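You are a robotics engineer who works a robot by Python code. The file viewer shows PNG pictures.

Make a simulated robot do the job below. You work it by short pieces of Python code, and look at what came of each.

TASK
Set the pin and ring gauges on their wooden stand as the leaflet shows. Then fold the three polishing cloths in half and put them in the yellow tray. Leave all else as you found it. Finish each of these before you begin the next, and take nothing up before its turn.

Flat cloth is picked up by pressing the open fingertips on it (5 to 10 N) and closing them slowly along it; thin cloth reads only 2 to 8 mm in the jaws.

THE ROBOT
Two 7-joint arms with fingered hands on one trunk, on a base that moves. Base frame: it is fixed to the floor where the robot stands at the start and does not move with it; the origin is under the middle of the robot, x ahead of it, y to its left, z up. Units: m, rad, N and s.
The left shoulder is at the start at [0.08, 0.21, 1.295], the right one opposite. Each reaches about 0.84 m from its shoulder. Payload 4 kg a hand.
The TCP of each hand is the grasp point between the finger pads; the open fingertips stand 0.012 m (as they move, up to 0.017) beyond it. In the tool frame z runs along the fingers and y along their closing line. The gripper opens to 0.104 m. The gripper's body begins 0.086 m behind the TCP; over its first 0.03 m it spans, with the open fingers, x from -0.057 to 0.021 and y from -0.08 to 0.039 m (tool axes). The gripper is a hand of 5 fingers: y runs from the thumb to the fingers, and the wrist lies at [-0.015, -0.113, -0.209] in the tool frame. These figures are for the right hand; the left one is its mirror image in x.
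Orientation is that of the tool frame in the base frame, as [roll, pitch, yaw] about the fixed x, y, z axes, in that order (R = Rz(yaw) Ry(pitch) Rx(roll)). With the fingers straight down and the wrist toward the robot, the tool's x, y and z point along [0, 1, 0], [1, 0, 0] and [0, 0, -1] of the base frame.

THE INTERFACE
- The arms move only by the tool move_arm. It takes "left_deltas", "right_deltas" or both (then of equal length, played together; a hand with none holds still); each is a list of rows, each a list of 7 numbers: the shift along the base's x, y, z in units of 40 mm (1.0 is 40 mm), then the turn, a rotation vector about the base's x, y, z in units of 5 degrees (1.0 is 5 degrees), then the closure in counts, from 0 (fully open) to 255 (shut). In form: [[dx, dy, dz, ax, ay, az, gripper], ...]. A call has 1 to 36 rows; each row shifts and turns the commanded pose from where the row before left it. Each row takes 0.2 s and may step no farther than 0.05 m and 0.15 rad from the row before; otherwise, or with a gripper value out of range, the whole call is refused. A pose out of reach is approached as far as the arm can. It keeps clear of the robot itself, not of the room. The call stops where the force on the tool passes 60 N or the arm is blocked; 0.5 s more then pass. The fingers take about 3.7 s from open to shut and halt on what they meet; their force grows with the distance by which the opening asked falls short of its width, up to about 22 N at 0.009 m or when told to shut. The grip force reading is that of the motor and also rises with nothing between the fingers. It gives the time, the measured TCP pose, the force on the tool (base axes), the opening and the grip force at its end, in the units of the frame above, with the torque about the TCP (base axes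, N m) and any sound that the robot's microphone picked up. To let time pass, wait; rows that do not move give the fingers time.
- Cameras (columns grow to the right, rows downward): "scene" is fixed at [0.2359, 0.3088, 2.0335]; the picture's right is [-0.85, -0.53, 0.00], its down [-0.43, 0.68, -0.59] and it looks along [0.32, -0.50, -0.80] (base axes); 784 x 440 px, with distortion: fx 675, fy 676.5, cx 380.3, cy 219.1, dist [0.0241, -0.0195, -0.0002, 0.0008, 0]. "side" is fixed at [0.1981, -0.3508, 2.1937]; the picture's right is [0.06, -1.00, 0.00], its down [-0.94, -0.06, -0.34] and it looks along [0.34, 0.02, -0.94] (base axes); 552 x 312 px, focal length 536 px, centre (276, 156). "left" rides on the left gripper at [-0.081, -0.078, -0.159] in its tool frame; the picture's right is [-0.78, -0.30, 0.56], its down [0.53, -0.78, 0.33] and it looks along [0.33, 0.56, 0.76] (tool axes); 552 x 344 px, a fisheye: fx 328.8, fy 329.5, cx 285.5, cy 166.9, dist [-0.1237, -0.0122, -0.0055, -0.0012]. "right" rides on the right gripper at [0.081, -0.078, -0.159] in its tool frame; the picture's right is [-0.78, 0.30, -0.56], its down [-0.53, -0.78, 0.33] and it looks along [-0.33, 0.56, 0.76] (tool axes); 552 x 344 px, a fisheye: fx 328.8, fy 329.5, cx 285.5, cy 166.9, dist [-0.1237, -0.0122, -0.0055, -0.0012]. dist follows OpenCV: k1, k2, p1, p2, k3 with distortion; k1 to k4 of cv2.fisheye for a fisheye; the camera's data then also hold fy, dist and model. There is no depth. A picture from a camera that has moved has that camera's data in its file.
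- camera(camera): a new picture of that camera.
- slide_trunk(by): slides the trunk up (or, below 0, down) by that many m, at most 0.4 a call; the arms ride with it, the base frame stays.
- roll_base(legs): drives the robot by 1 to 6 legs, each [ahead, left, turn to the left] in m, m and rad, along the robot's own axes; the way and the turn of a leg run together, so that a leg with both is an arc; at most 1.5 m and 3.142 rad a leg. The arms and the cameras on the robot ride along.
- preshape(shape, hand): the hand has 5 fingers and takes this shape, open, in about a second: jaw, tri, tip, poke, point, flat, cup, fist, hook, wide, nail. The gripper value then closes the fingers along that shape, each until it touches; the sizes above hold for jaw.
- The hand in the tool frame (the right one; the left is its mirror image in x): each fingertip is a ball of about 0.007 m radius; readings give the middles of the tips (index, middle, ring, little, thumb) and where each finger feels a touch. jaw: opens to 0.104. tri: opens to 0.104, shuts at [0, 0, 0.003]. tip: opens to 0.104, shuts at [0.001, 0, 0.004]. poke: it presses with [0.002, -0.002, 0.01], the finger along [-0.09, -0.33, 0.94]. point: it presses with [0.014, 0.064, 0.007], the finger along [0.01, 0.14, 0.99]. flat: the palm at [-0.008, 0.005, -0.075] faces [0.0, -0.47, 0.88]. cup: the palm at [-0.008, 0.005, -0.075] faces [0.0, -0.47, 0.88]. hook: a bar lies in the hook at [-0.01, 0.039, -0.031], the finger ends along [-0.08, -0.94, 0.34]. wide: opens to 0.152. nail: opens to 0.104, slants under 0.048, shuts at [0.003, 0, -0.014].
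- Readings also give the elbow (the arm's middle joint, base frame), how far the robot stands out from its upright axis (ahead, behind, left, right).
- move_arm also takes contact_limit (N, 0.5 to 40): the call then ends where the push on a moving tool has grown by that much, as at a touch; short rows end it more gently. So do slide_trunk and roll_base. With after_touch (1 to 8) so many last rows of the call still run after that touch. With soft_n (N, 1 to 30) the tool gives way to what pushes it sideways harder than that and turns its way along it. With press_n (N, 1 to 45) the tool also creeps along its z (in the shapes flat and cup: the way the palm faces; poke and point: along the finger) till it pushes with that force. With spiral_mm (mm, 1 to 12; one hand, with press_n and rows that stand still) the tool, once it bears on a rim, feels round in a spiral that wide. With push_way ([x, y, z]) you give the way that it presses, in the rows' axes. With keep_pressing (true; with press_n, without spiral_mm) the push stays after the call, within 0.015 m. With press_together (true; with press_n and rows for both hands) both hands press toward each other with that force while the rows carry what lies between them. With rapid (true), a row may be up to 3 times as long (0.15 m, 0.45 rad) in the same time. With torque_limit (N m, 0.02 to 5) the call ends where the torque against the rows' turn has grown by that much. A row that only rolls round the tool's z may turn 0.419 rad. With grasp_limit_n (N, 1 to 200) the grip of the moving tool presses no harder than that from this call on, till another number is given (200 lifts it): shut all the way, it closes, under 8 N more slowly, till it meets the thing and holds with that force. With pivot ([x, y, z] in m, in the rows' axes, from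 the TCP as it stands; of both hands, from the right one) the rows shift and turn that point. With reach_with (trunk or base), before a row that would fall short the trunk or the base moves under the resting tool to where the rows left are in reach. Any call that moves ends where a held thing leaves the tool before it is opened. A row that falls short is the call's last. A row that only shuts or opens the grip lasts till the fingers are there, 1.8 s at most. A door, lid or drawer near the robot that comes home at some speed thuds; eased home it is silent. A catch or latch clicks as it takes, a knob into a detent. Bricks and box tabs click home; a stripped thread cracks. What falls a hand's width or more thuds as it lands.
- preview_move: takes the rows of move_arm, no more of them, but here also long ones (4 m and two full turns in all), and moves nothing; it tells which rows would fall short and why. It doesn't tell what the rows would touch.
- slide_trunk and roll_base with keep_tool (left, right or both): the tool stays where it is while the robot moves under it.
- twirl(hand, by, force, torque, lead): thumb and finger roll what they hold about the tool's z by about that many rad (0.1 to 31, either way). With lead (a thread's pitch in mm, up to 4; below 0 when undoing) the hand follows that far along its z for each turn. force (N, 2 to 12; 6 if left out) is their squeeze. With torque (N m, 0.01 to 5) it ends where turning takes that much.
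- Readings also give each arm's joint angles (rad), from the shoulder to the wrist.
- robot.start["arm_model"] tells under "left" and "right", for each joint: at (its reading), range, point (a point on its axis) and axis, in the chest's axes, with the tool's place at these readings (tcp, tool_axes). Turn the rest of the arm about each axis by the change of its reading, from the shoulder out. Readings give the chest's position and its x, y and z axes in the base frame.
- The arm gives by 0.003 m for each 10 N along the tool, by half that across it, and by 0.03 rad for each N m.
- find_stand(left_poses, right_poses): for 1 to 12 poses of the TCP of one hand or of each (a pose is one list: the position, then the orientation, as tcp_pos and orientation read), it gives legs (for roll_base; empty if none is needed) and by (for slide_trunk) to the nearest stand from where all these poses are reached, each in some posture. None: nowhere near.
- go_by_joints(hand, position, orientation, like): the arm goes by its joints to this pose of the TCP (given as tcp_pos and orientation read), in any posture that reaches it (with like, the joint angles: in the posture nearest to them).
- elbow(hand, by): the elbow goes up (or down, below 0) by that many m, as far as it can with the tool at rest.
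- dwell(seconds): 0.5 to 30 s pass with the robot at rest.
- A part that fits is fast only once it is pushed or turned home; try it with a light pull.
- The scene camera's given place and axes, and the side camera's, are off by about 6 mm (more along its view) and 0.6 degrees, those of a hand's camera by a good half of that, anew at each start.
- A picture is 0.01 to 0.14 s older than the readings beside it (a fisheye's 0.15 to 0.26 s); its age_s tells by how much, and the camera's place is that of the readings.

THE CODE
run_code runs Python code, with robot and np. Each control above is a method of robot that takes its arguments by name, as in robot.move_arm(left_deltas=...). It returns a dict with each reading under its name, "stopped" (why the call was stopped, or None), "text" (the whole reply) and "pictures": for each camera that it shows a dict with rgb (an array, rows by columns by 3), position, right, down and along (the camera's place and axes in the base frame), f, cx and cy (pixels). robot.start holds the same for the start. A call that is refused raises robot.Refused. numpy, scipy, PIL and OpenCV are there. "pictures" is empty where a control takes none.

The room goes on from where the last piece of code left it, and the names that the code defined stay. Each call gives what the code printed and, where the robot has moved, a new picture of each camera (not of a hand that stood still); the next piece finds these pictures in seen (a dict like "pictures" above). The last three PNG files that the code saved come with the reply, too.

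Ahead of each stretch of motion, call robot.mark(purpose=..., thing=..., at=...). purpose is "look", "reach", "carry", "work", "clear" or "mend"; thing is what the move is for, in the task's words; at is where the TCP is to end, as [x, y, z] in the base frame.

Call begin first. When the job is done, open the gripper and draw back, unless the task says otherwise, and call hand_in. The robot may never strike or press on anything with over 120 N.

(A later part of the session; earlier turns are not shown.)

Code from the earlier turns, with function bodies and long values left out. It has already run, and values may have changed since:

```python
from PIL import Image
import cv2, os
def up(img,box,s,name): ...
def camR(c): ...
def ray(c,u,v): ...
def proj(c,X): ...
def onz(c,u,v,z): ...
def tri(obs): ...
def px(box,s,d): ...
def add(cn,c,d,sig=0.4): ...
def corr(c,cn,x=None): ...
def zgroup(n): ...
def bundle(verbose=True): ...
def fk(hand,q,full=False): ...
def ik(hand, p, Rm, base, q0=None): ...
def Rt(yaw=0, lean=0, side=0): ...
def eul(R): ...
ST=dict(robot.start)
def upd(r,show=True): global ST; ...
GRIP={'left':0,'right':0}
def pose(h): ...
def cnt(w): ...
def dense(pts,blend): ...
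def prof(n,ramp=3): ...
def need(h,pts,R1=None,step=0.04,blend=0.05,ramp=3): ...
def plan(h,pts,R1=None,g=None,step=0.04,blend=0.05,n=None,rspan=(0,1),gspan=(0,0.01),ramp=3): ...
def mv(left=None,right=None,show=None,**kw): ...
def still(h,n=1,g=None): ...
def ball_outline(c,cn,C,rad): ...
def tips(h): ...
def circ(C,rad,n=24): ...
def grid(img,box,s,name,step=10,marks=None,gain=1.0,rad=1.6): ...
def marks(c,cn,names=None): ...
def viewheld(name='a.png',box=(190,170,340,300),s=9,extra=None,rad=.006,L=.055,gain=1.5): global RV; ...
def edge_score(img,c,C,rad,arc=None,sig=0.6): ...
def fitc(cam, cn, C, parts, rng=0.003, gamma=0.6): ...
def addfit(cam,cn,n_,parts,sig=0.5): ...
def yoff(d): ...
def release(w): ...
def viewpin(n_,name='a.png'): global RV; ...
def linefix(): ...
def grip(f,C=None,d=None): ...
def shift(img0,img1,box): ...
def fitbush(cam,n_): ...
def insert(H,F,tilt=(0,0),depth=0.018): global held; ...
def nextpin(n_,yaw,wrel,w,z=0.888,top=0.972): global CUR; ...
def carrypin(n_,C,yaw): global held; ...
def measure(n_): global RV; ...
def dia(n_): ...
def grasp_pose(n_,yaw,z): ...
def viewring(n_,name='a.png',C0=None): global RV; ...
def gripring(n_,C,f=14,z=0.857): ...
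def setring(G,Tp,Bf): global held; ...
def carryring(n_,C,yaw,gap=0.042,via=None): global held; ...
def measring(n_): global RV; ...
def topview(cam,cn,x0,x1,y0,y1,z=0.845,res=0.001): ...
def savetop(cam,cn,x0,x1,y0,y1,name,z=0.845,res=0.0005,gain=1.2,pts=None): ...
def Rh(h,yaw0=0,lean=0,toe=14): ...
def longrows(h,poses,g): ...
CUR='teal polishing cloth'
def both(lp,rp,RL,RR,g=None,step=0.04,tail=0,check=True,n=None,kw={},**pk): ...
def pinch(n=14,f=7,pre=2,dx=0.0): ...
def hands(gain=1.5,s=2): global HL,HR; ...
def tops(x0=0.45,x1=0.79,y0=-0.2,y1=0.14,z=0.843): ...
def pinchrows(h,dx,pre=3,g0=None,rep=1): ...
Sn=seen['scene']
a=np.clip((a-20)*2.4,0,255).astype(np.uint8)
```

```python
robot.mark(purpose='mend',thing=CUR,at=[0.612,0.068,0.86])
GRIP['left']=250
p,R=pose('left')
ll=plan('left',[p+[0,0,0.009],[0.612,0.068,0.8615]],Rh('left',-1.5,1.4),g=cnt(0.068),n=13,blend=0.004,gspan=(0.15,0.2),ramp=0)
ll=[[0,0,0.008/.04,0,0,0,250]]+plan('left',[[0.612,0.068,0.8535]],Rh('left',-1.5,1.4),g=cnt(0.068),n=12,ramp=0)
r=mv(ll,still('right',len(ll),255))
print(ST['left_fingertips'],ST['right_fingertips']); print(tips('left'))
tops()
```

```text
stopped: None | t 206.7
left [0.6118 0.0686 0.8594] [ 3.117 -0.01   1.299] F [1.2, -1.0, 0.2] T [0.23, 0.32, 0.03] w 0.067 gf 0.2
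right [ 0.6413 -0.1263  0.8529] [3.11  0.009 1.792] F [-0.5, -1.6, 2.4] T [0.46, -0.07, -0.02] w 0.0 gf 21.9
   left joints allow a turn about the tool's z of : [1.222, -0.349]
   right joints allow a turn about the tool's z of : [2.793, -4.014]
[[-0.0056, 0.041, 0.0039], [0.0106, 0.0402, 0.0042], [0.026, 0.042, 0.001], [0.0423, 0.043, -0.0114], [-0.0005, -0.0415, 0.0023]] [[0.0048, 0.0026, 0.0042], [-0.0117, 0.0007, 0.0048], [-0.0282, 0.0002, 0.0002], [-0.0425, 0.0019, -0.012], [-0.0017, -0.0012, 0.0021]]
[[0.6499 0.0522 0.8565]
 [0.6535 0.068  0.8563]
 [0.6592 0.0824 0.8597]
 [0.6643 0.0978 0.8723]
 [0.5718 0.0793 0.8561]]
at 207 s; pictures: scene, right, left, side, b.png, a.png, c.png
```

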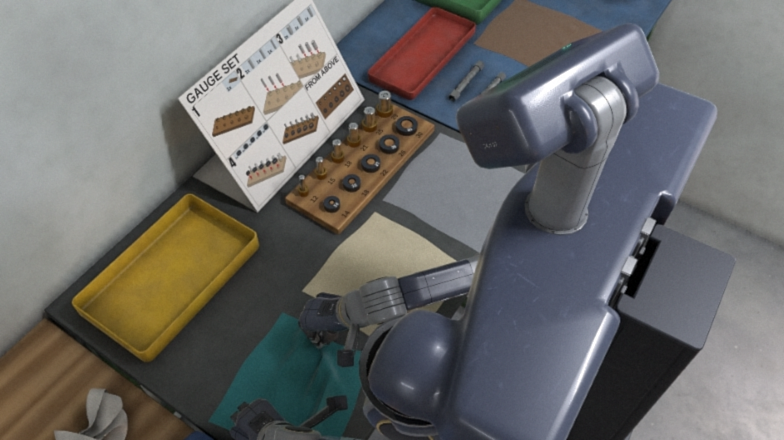

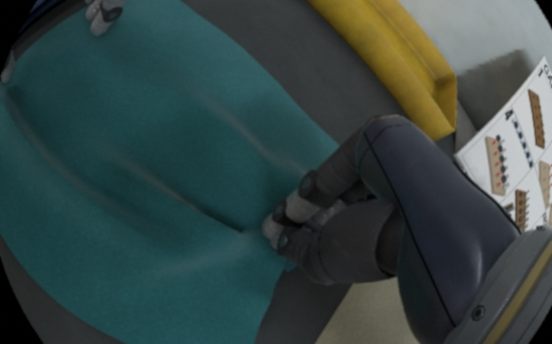

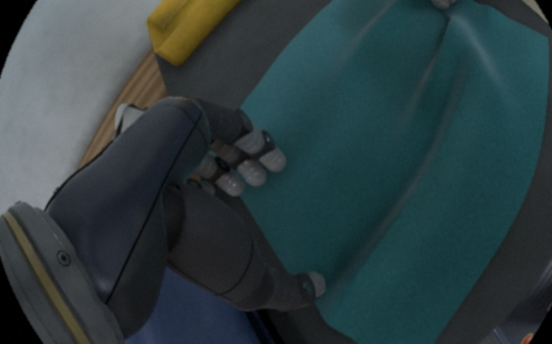

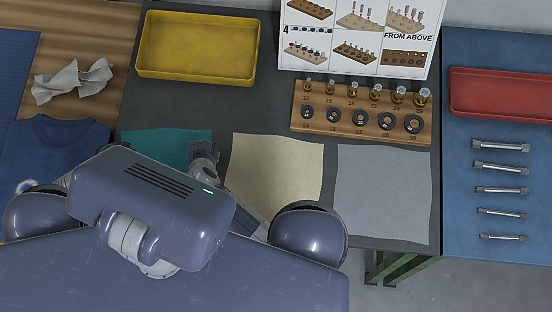

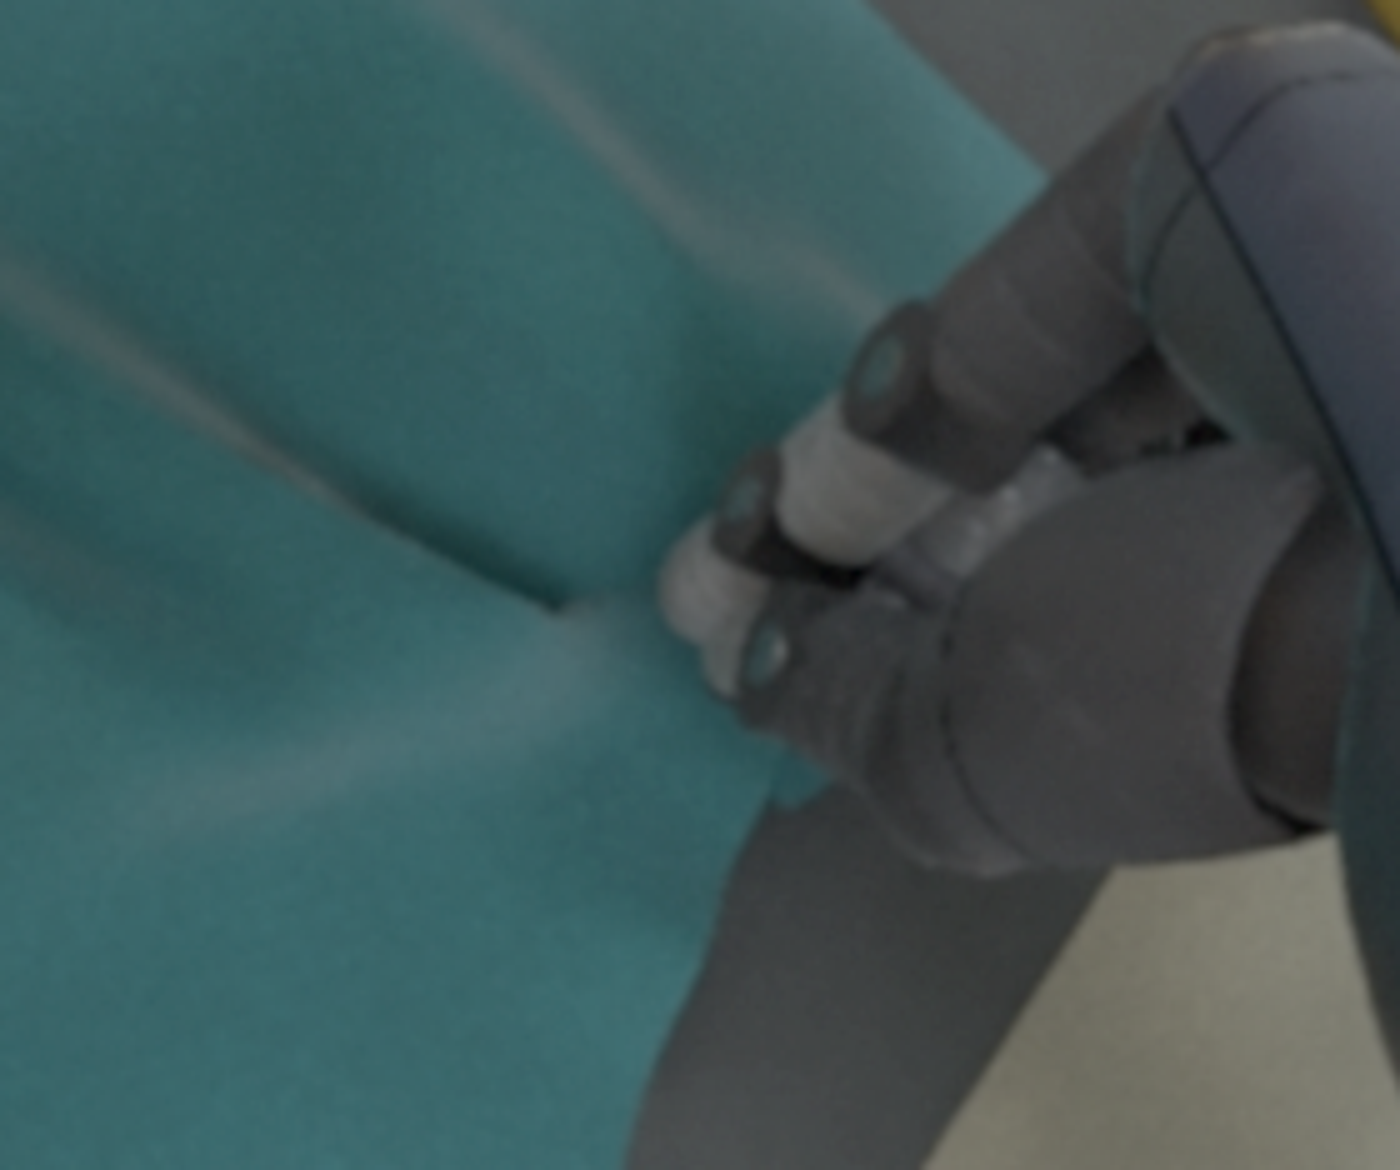

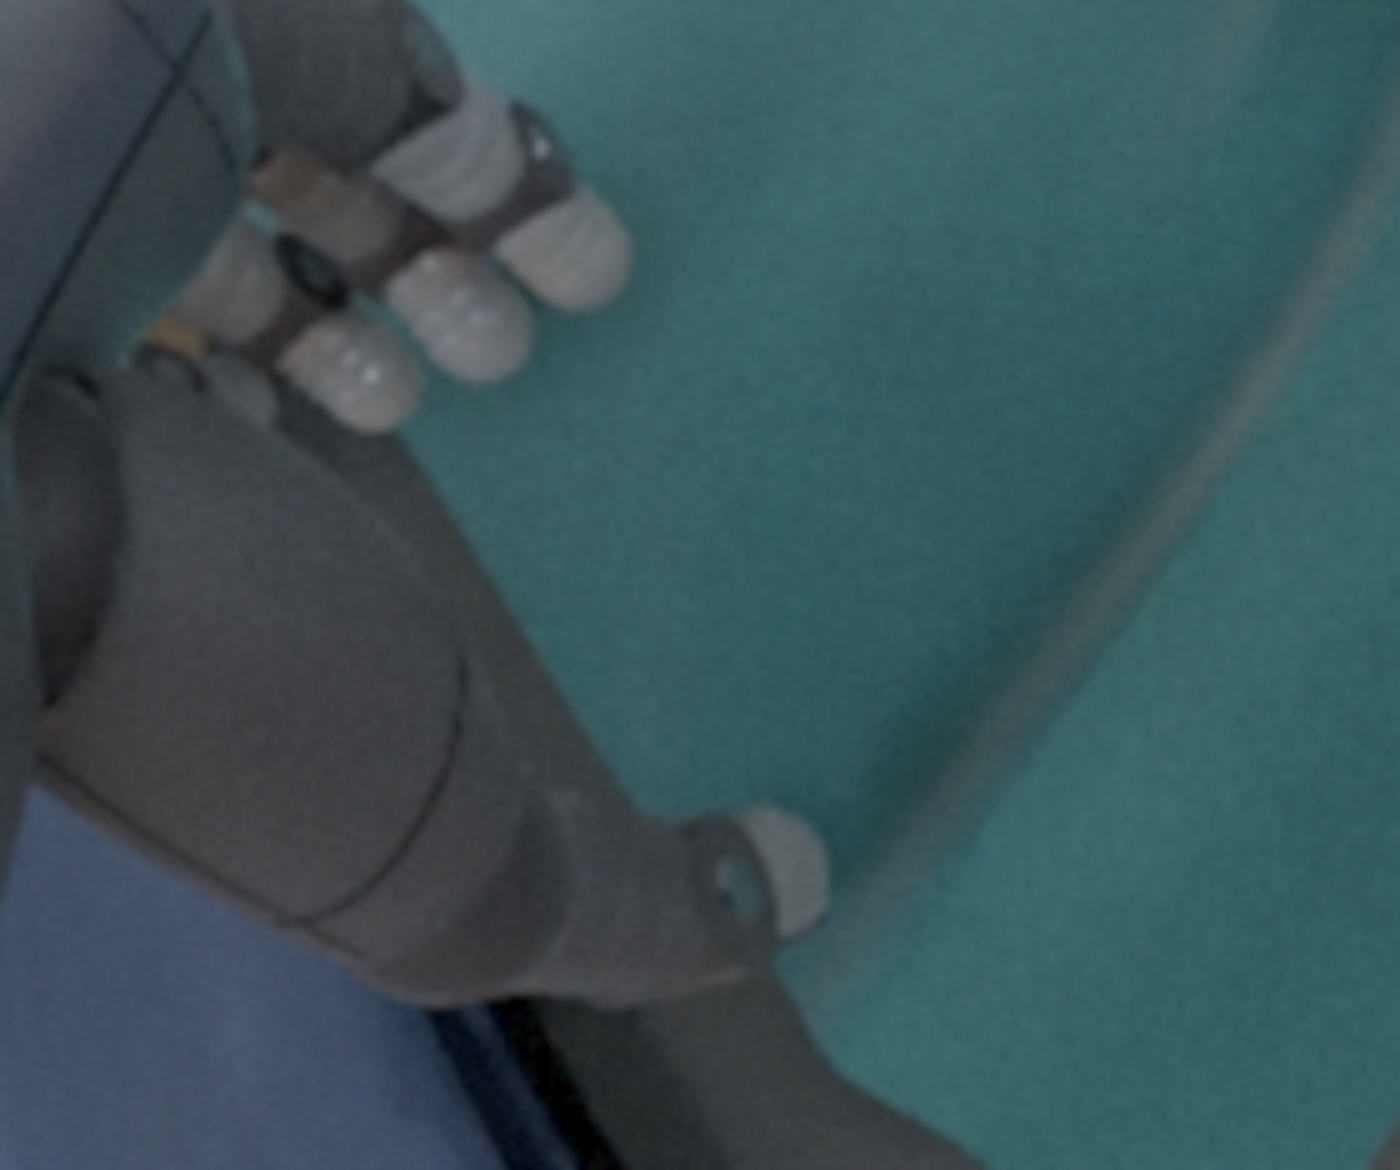

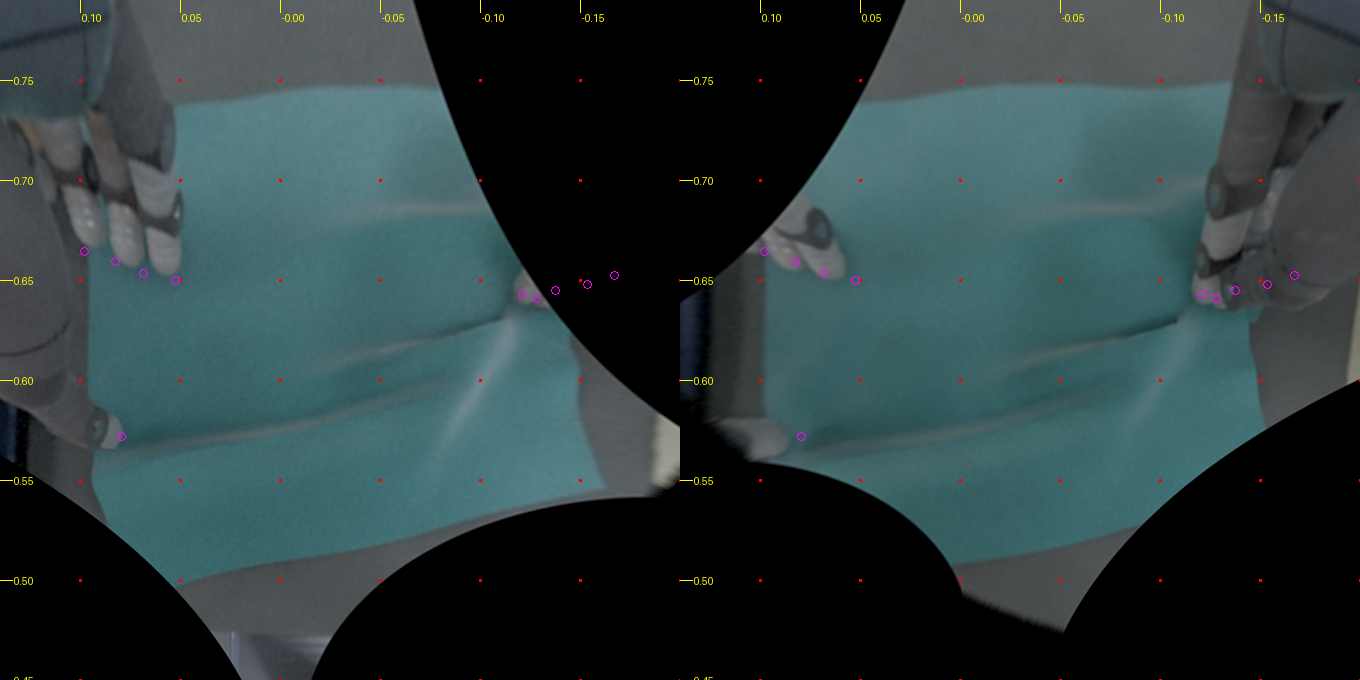

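```python
def close_to(hs,w,f=7,pre=4,stepc=10,dx=0.0,final=False,tries=3):
    # presses, then closes to width w (0 = shut); goes on after the 'left the tool' stop
    for k in range(tries):
        g0={h:round(cnt(ST[h+'_gripper_width'])) for h in hs}; g1=min(round(cnt(w)),221)
        n=max(1,int((g1-min(g0.values()))//stepc)); rows={}
        for h in hs:
            gs=np.round(np.linspace(g0[h],max(g1,g0[h]),n+1)[1:])
            rows[h]=[[0,0,0,0,0,0,g0[h]]]*pre+[[dx/n/.04,0,0,0,0,0,g] for g in gs]+([[0,0,0,0,0,0,255]]*2 if w==0 else [])
        r=mv(rows.get('left'),rows.get('right'),press_n=f)
        if not r['stopped'] or 'left the tool' not in r['stopped']: break
        if all(ST[h+'_gripper_width']<w+0.004 for h in hs): break
        pre=2
    return r
robot.mark(purpose='work',thing=CUR,at=[0.612,0.068,0.852])
r=close_to(['left'],0.032,pre=6)
print(ST['left_fingertips'])
tops()
```

```text
stopped: None | t 210.6
left [0.6143 0.0673 0.8513] [ 3.109 -0.009  1.299] F [2.4, -0.7, 9.9] T [0.04, -0.15, 0.09] w 0.0229 gf 1.3
   left_mean force : [-0.58, -0.15, 5.65]
   left_touch : [None, None, None, None, [-0.0036, -0.0163, 0.0113]]
   right_mean force : [-0.64, -1.58, 2.21]
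   left joints allow a turn about the tool's z of : [1.222, -0.349]
[[-0.0059, 0.0172, 0.0033], [0.0112, 0.0202, 0.0043], [0.0274, 0.0138, 0.001], [0.0428, 0.0169, -0.0117], [-0.0012, -0.0131, 0.0004]]
at 211 s; pictures: scene, left, side, b.png, a.png, c.png
```

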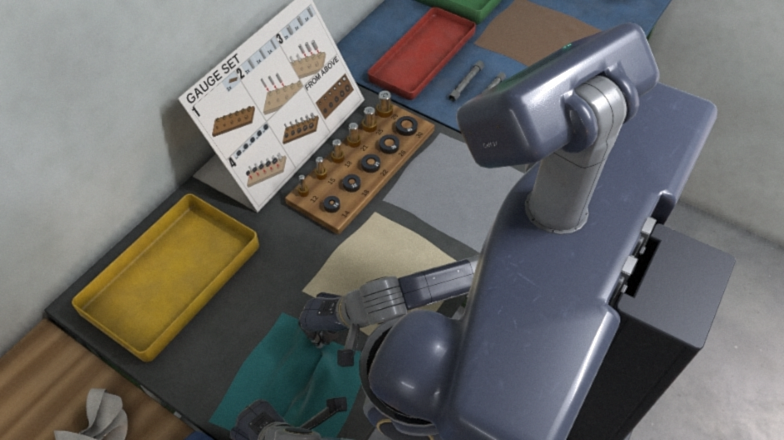

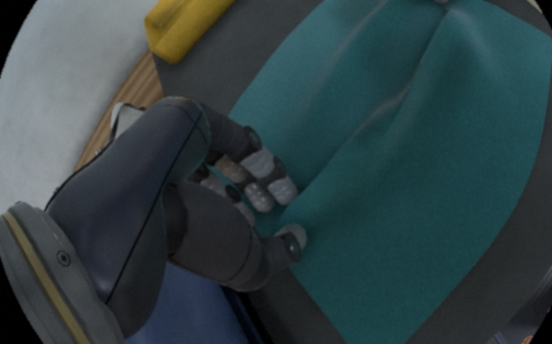

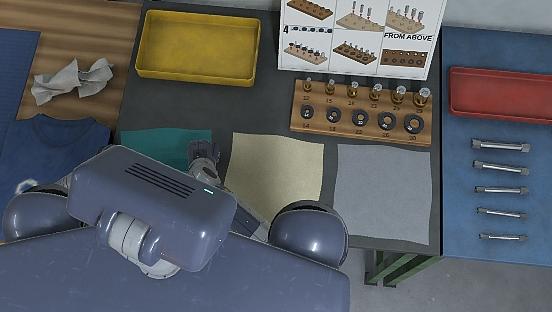

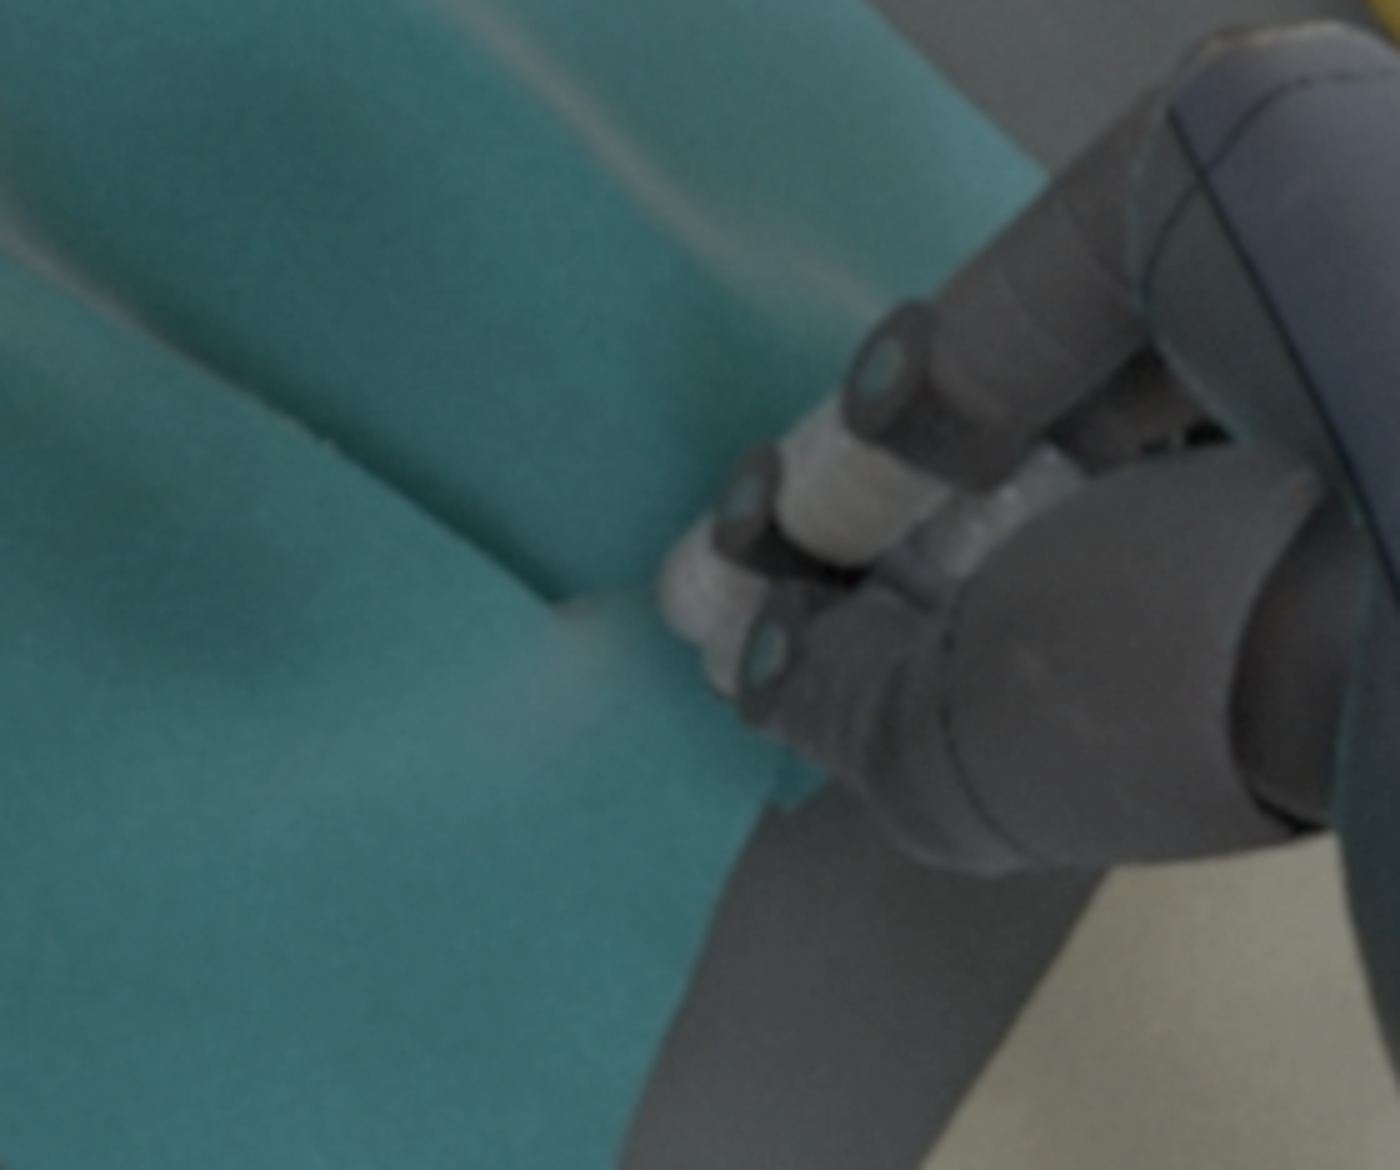

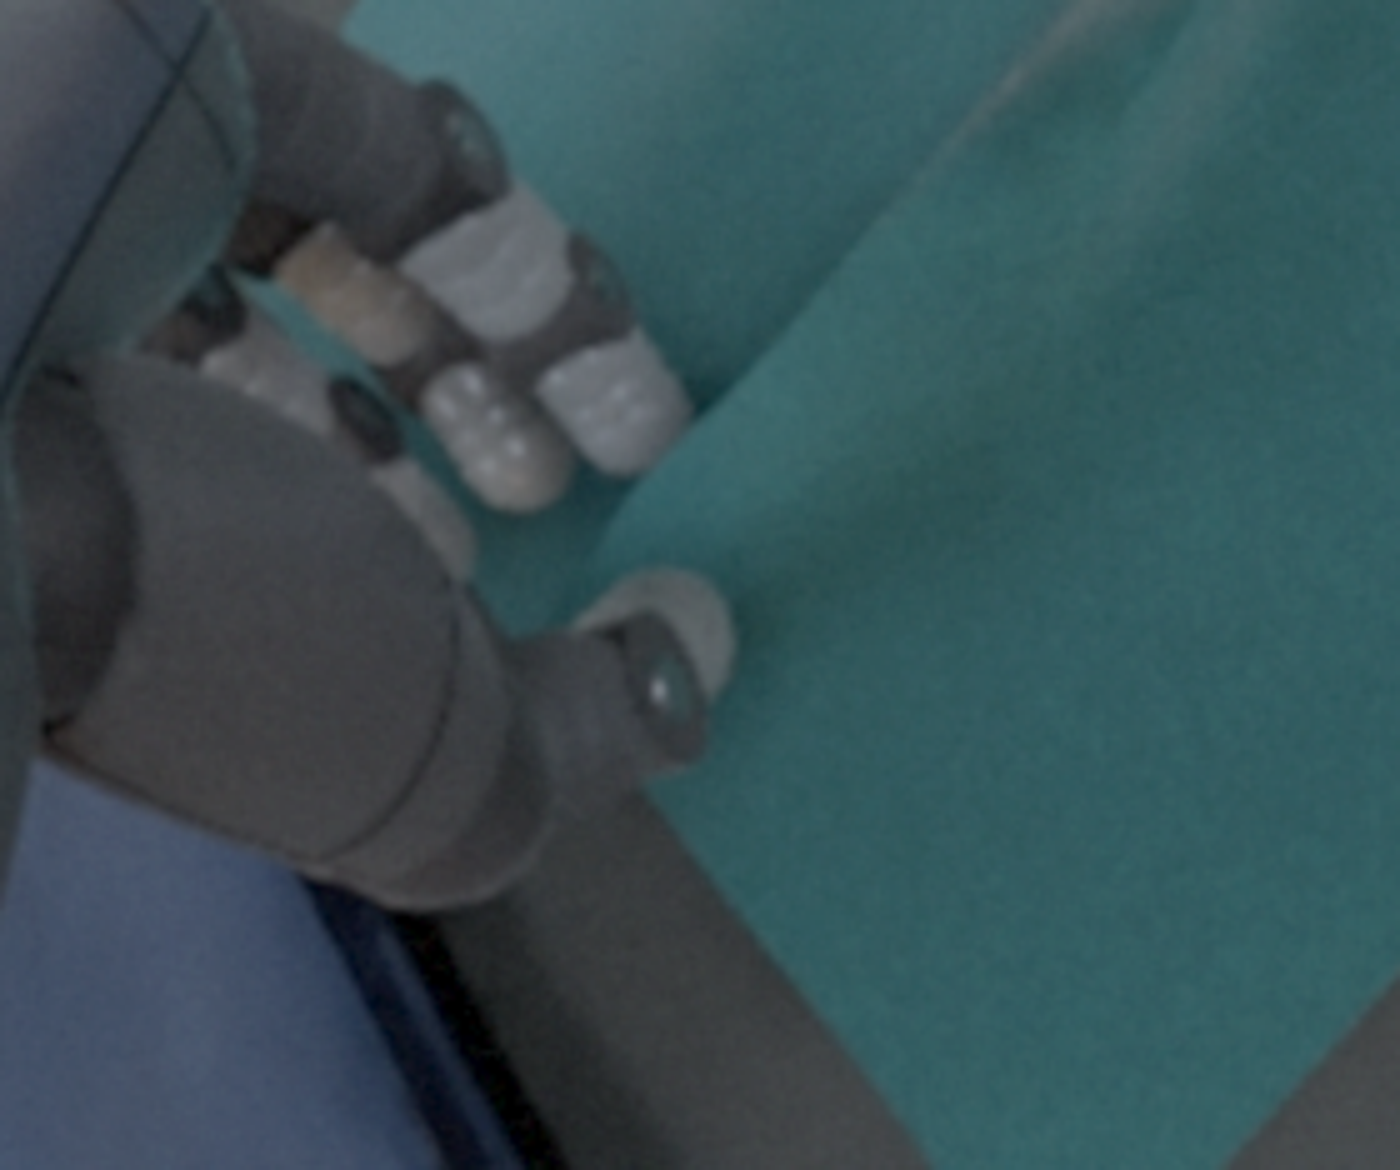

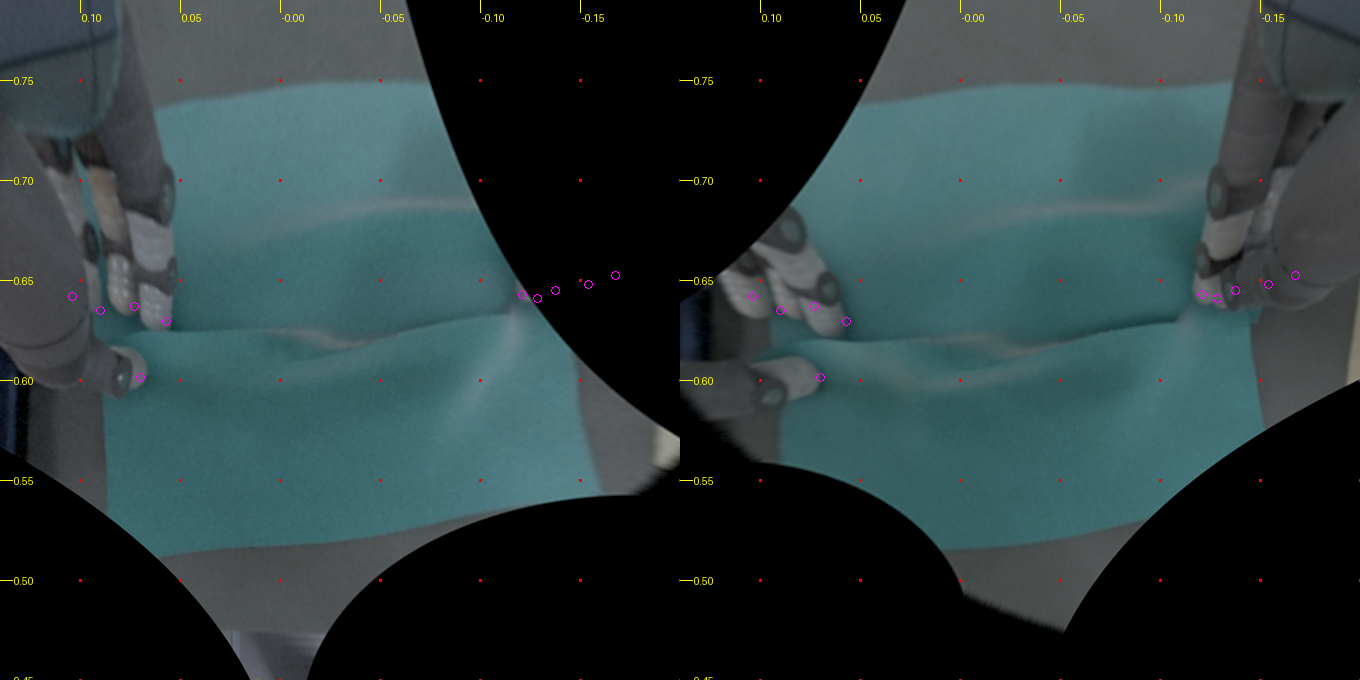

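```python
r=mv(still('left',1,210)+still('left',1,221)+still('left',2,255),press_n=7)
print(ST['left_fingertips'])
tops()
```

```text
stopped: None | t 212.1
left [0.6123 0.0676 0.8508] [ 3.112 -0.004  1.299] F [-0.4, -1.0, 8.4] T [-0.07, -0.27, 0.08] w 0.0104 gf 22.3
   left_mean force : [0.61, -1.13, 6.85]
   right_mean force : [-0.56, -1.57, 2.22]
   left joints allow a turn about the tool's z of : [1.222, -0.349]
[[-0.0061, 0.0107, 0.0022], [0.0113, 0.01, 0.0017], [0.0269, 0.0078, 0.0013], [0.0417, 0.0098, -0.0118], [-0.0016, -0.002, -0.0011]]
at 212 s; pictures: scene, left, side, b.png, a.png, c.png
```

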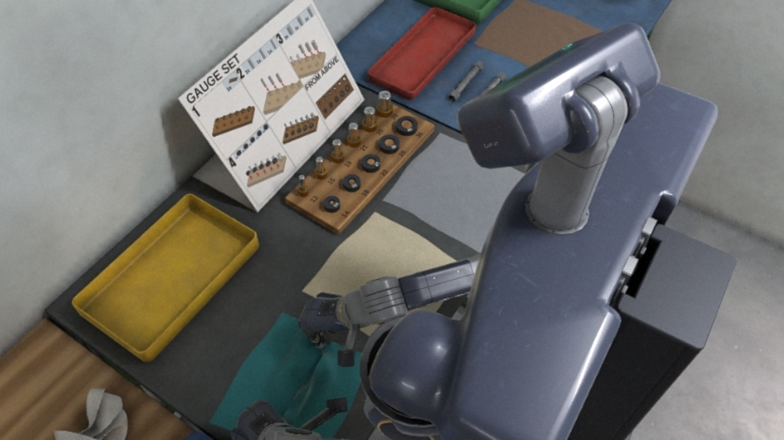

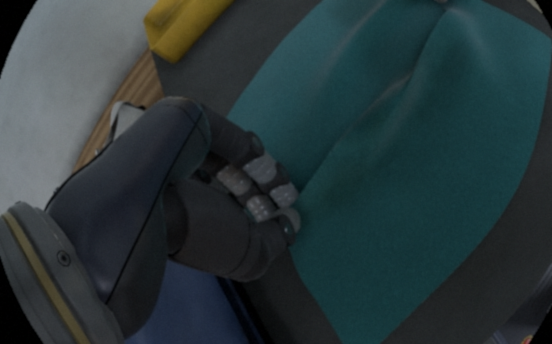

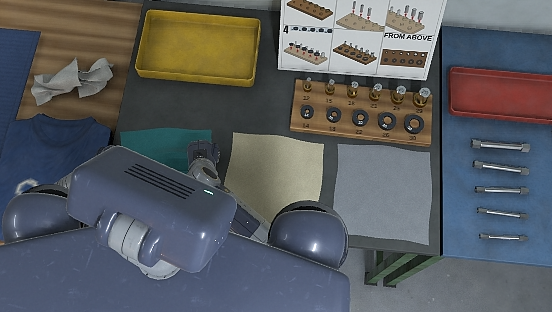

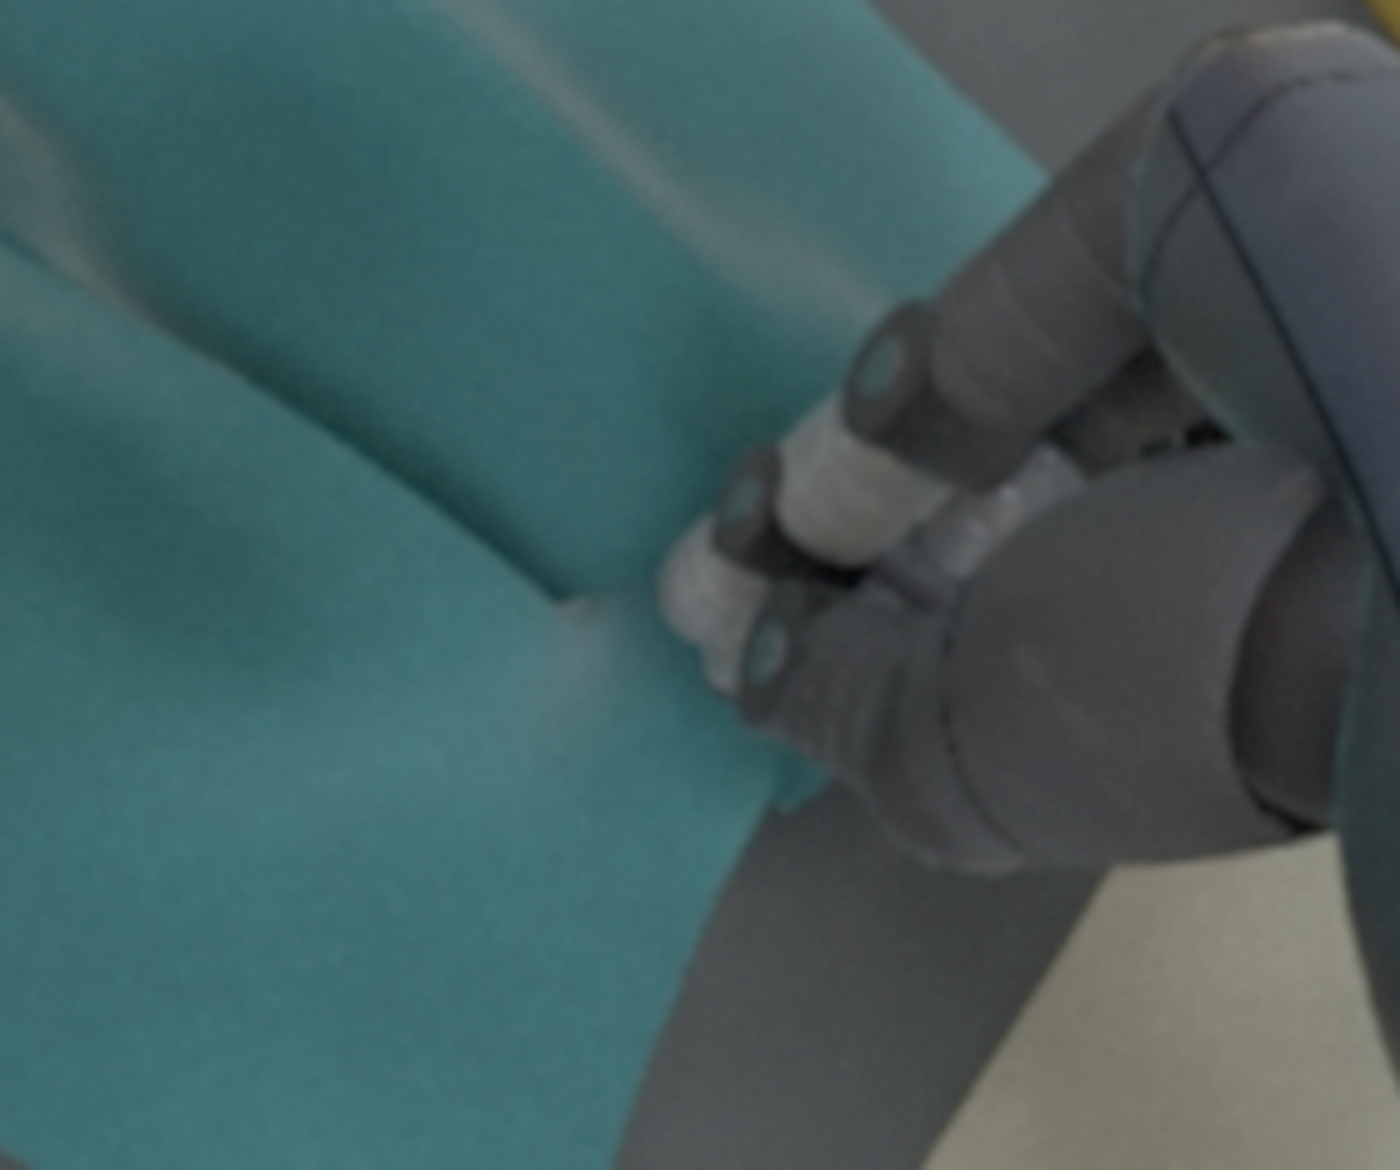

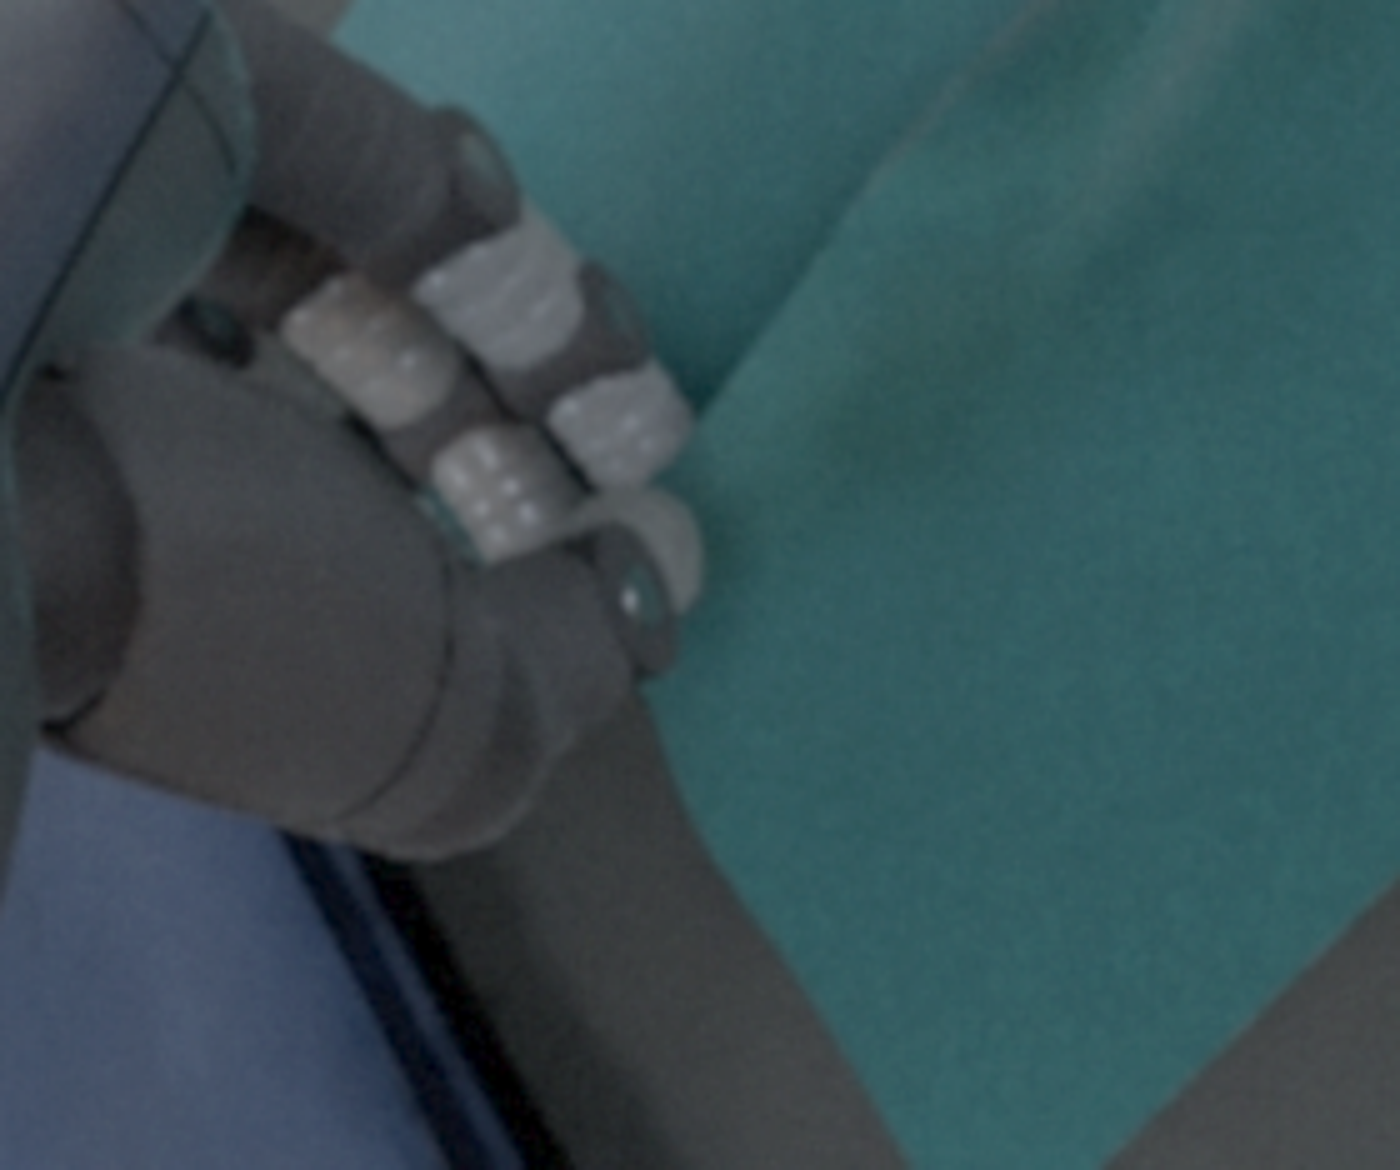

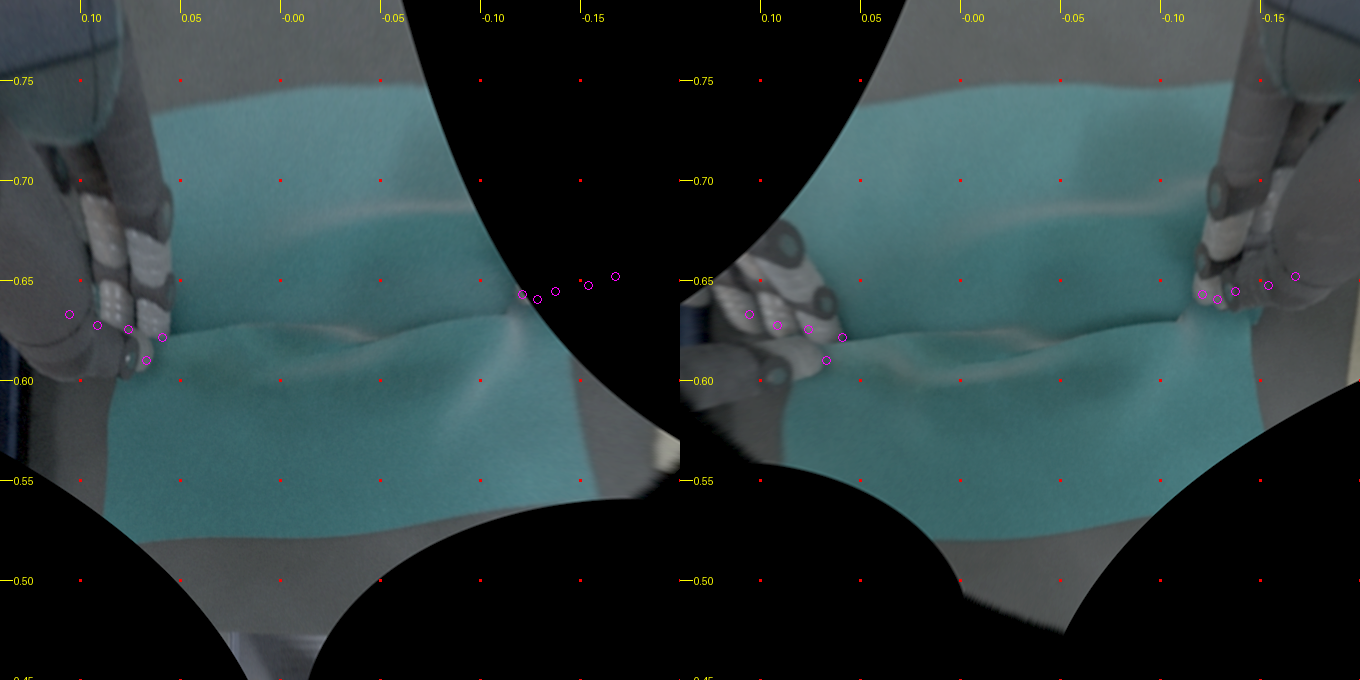

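```python
rows=[[0,0,0.008/.04,0,0,0,255]]*3+[[0,0,0,0,0,0,255]]*2
r=mv(rows,rows)
print(ST['left_fingertips'],ST['right_fingertips'])
tops()
```

```text
stopped: None | t 213.6
left [0.6122 0.0684 0.8713] [ 3.121 -0.005  1.299] F [0.4, -1.2, -0.2] T [0.2, -0.14, 0.03] w 0.0028 gf 22.2
right [ 0.6413 -0.1261  0.8768] [3.11  0.009 1.792] F [-0.2, 1.0, -0.2] T [0.01, -0.02, -0.2] w 0.0 gf 3.0
   left_mean force : [0.41, -1.11, -0.51]
   right_mean force : [-0.17, 0.92, -0.16]
   left joints allow a turn about the tool's z of : [1.047, -0.524]
   right joints allow a turn about the tool's z of : [1.222, -4.189]
[[-0.0056, 0.0106, 0.0048], [0.0107, 0.0043, 0.002], [0.0267, 0.0025, 0.0014], [0.0428, 0.0059, -0.0122], [-0.002, -0.0015, 0.0001]] [[0.0067, 0.0038, 0.0039], [-0.0113, 0.0025, 0.0042], [-0.0279, 0.0034, 0.0001], [-0.0433, 0.006, -0.0121], [-0.0012, -0.0042, 0.0025]]
at 214 s; pictures: scene, right, left, side, b.png, a.png, c.png
```

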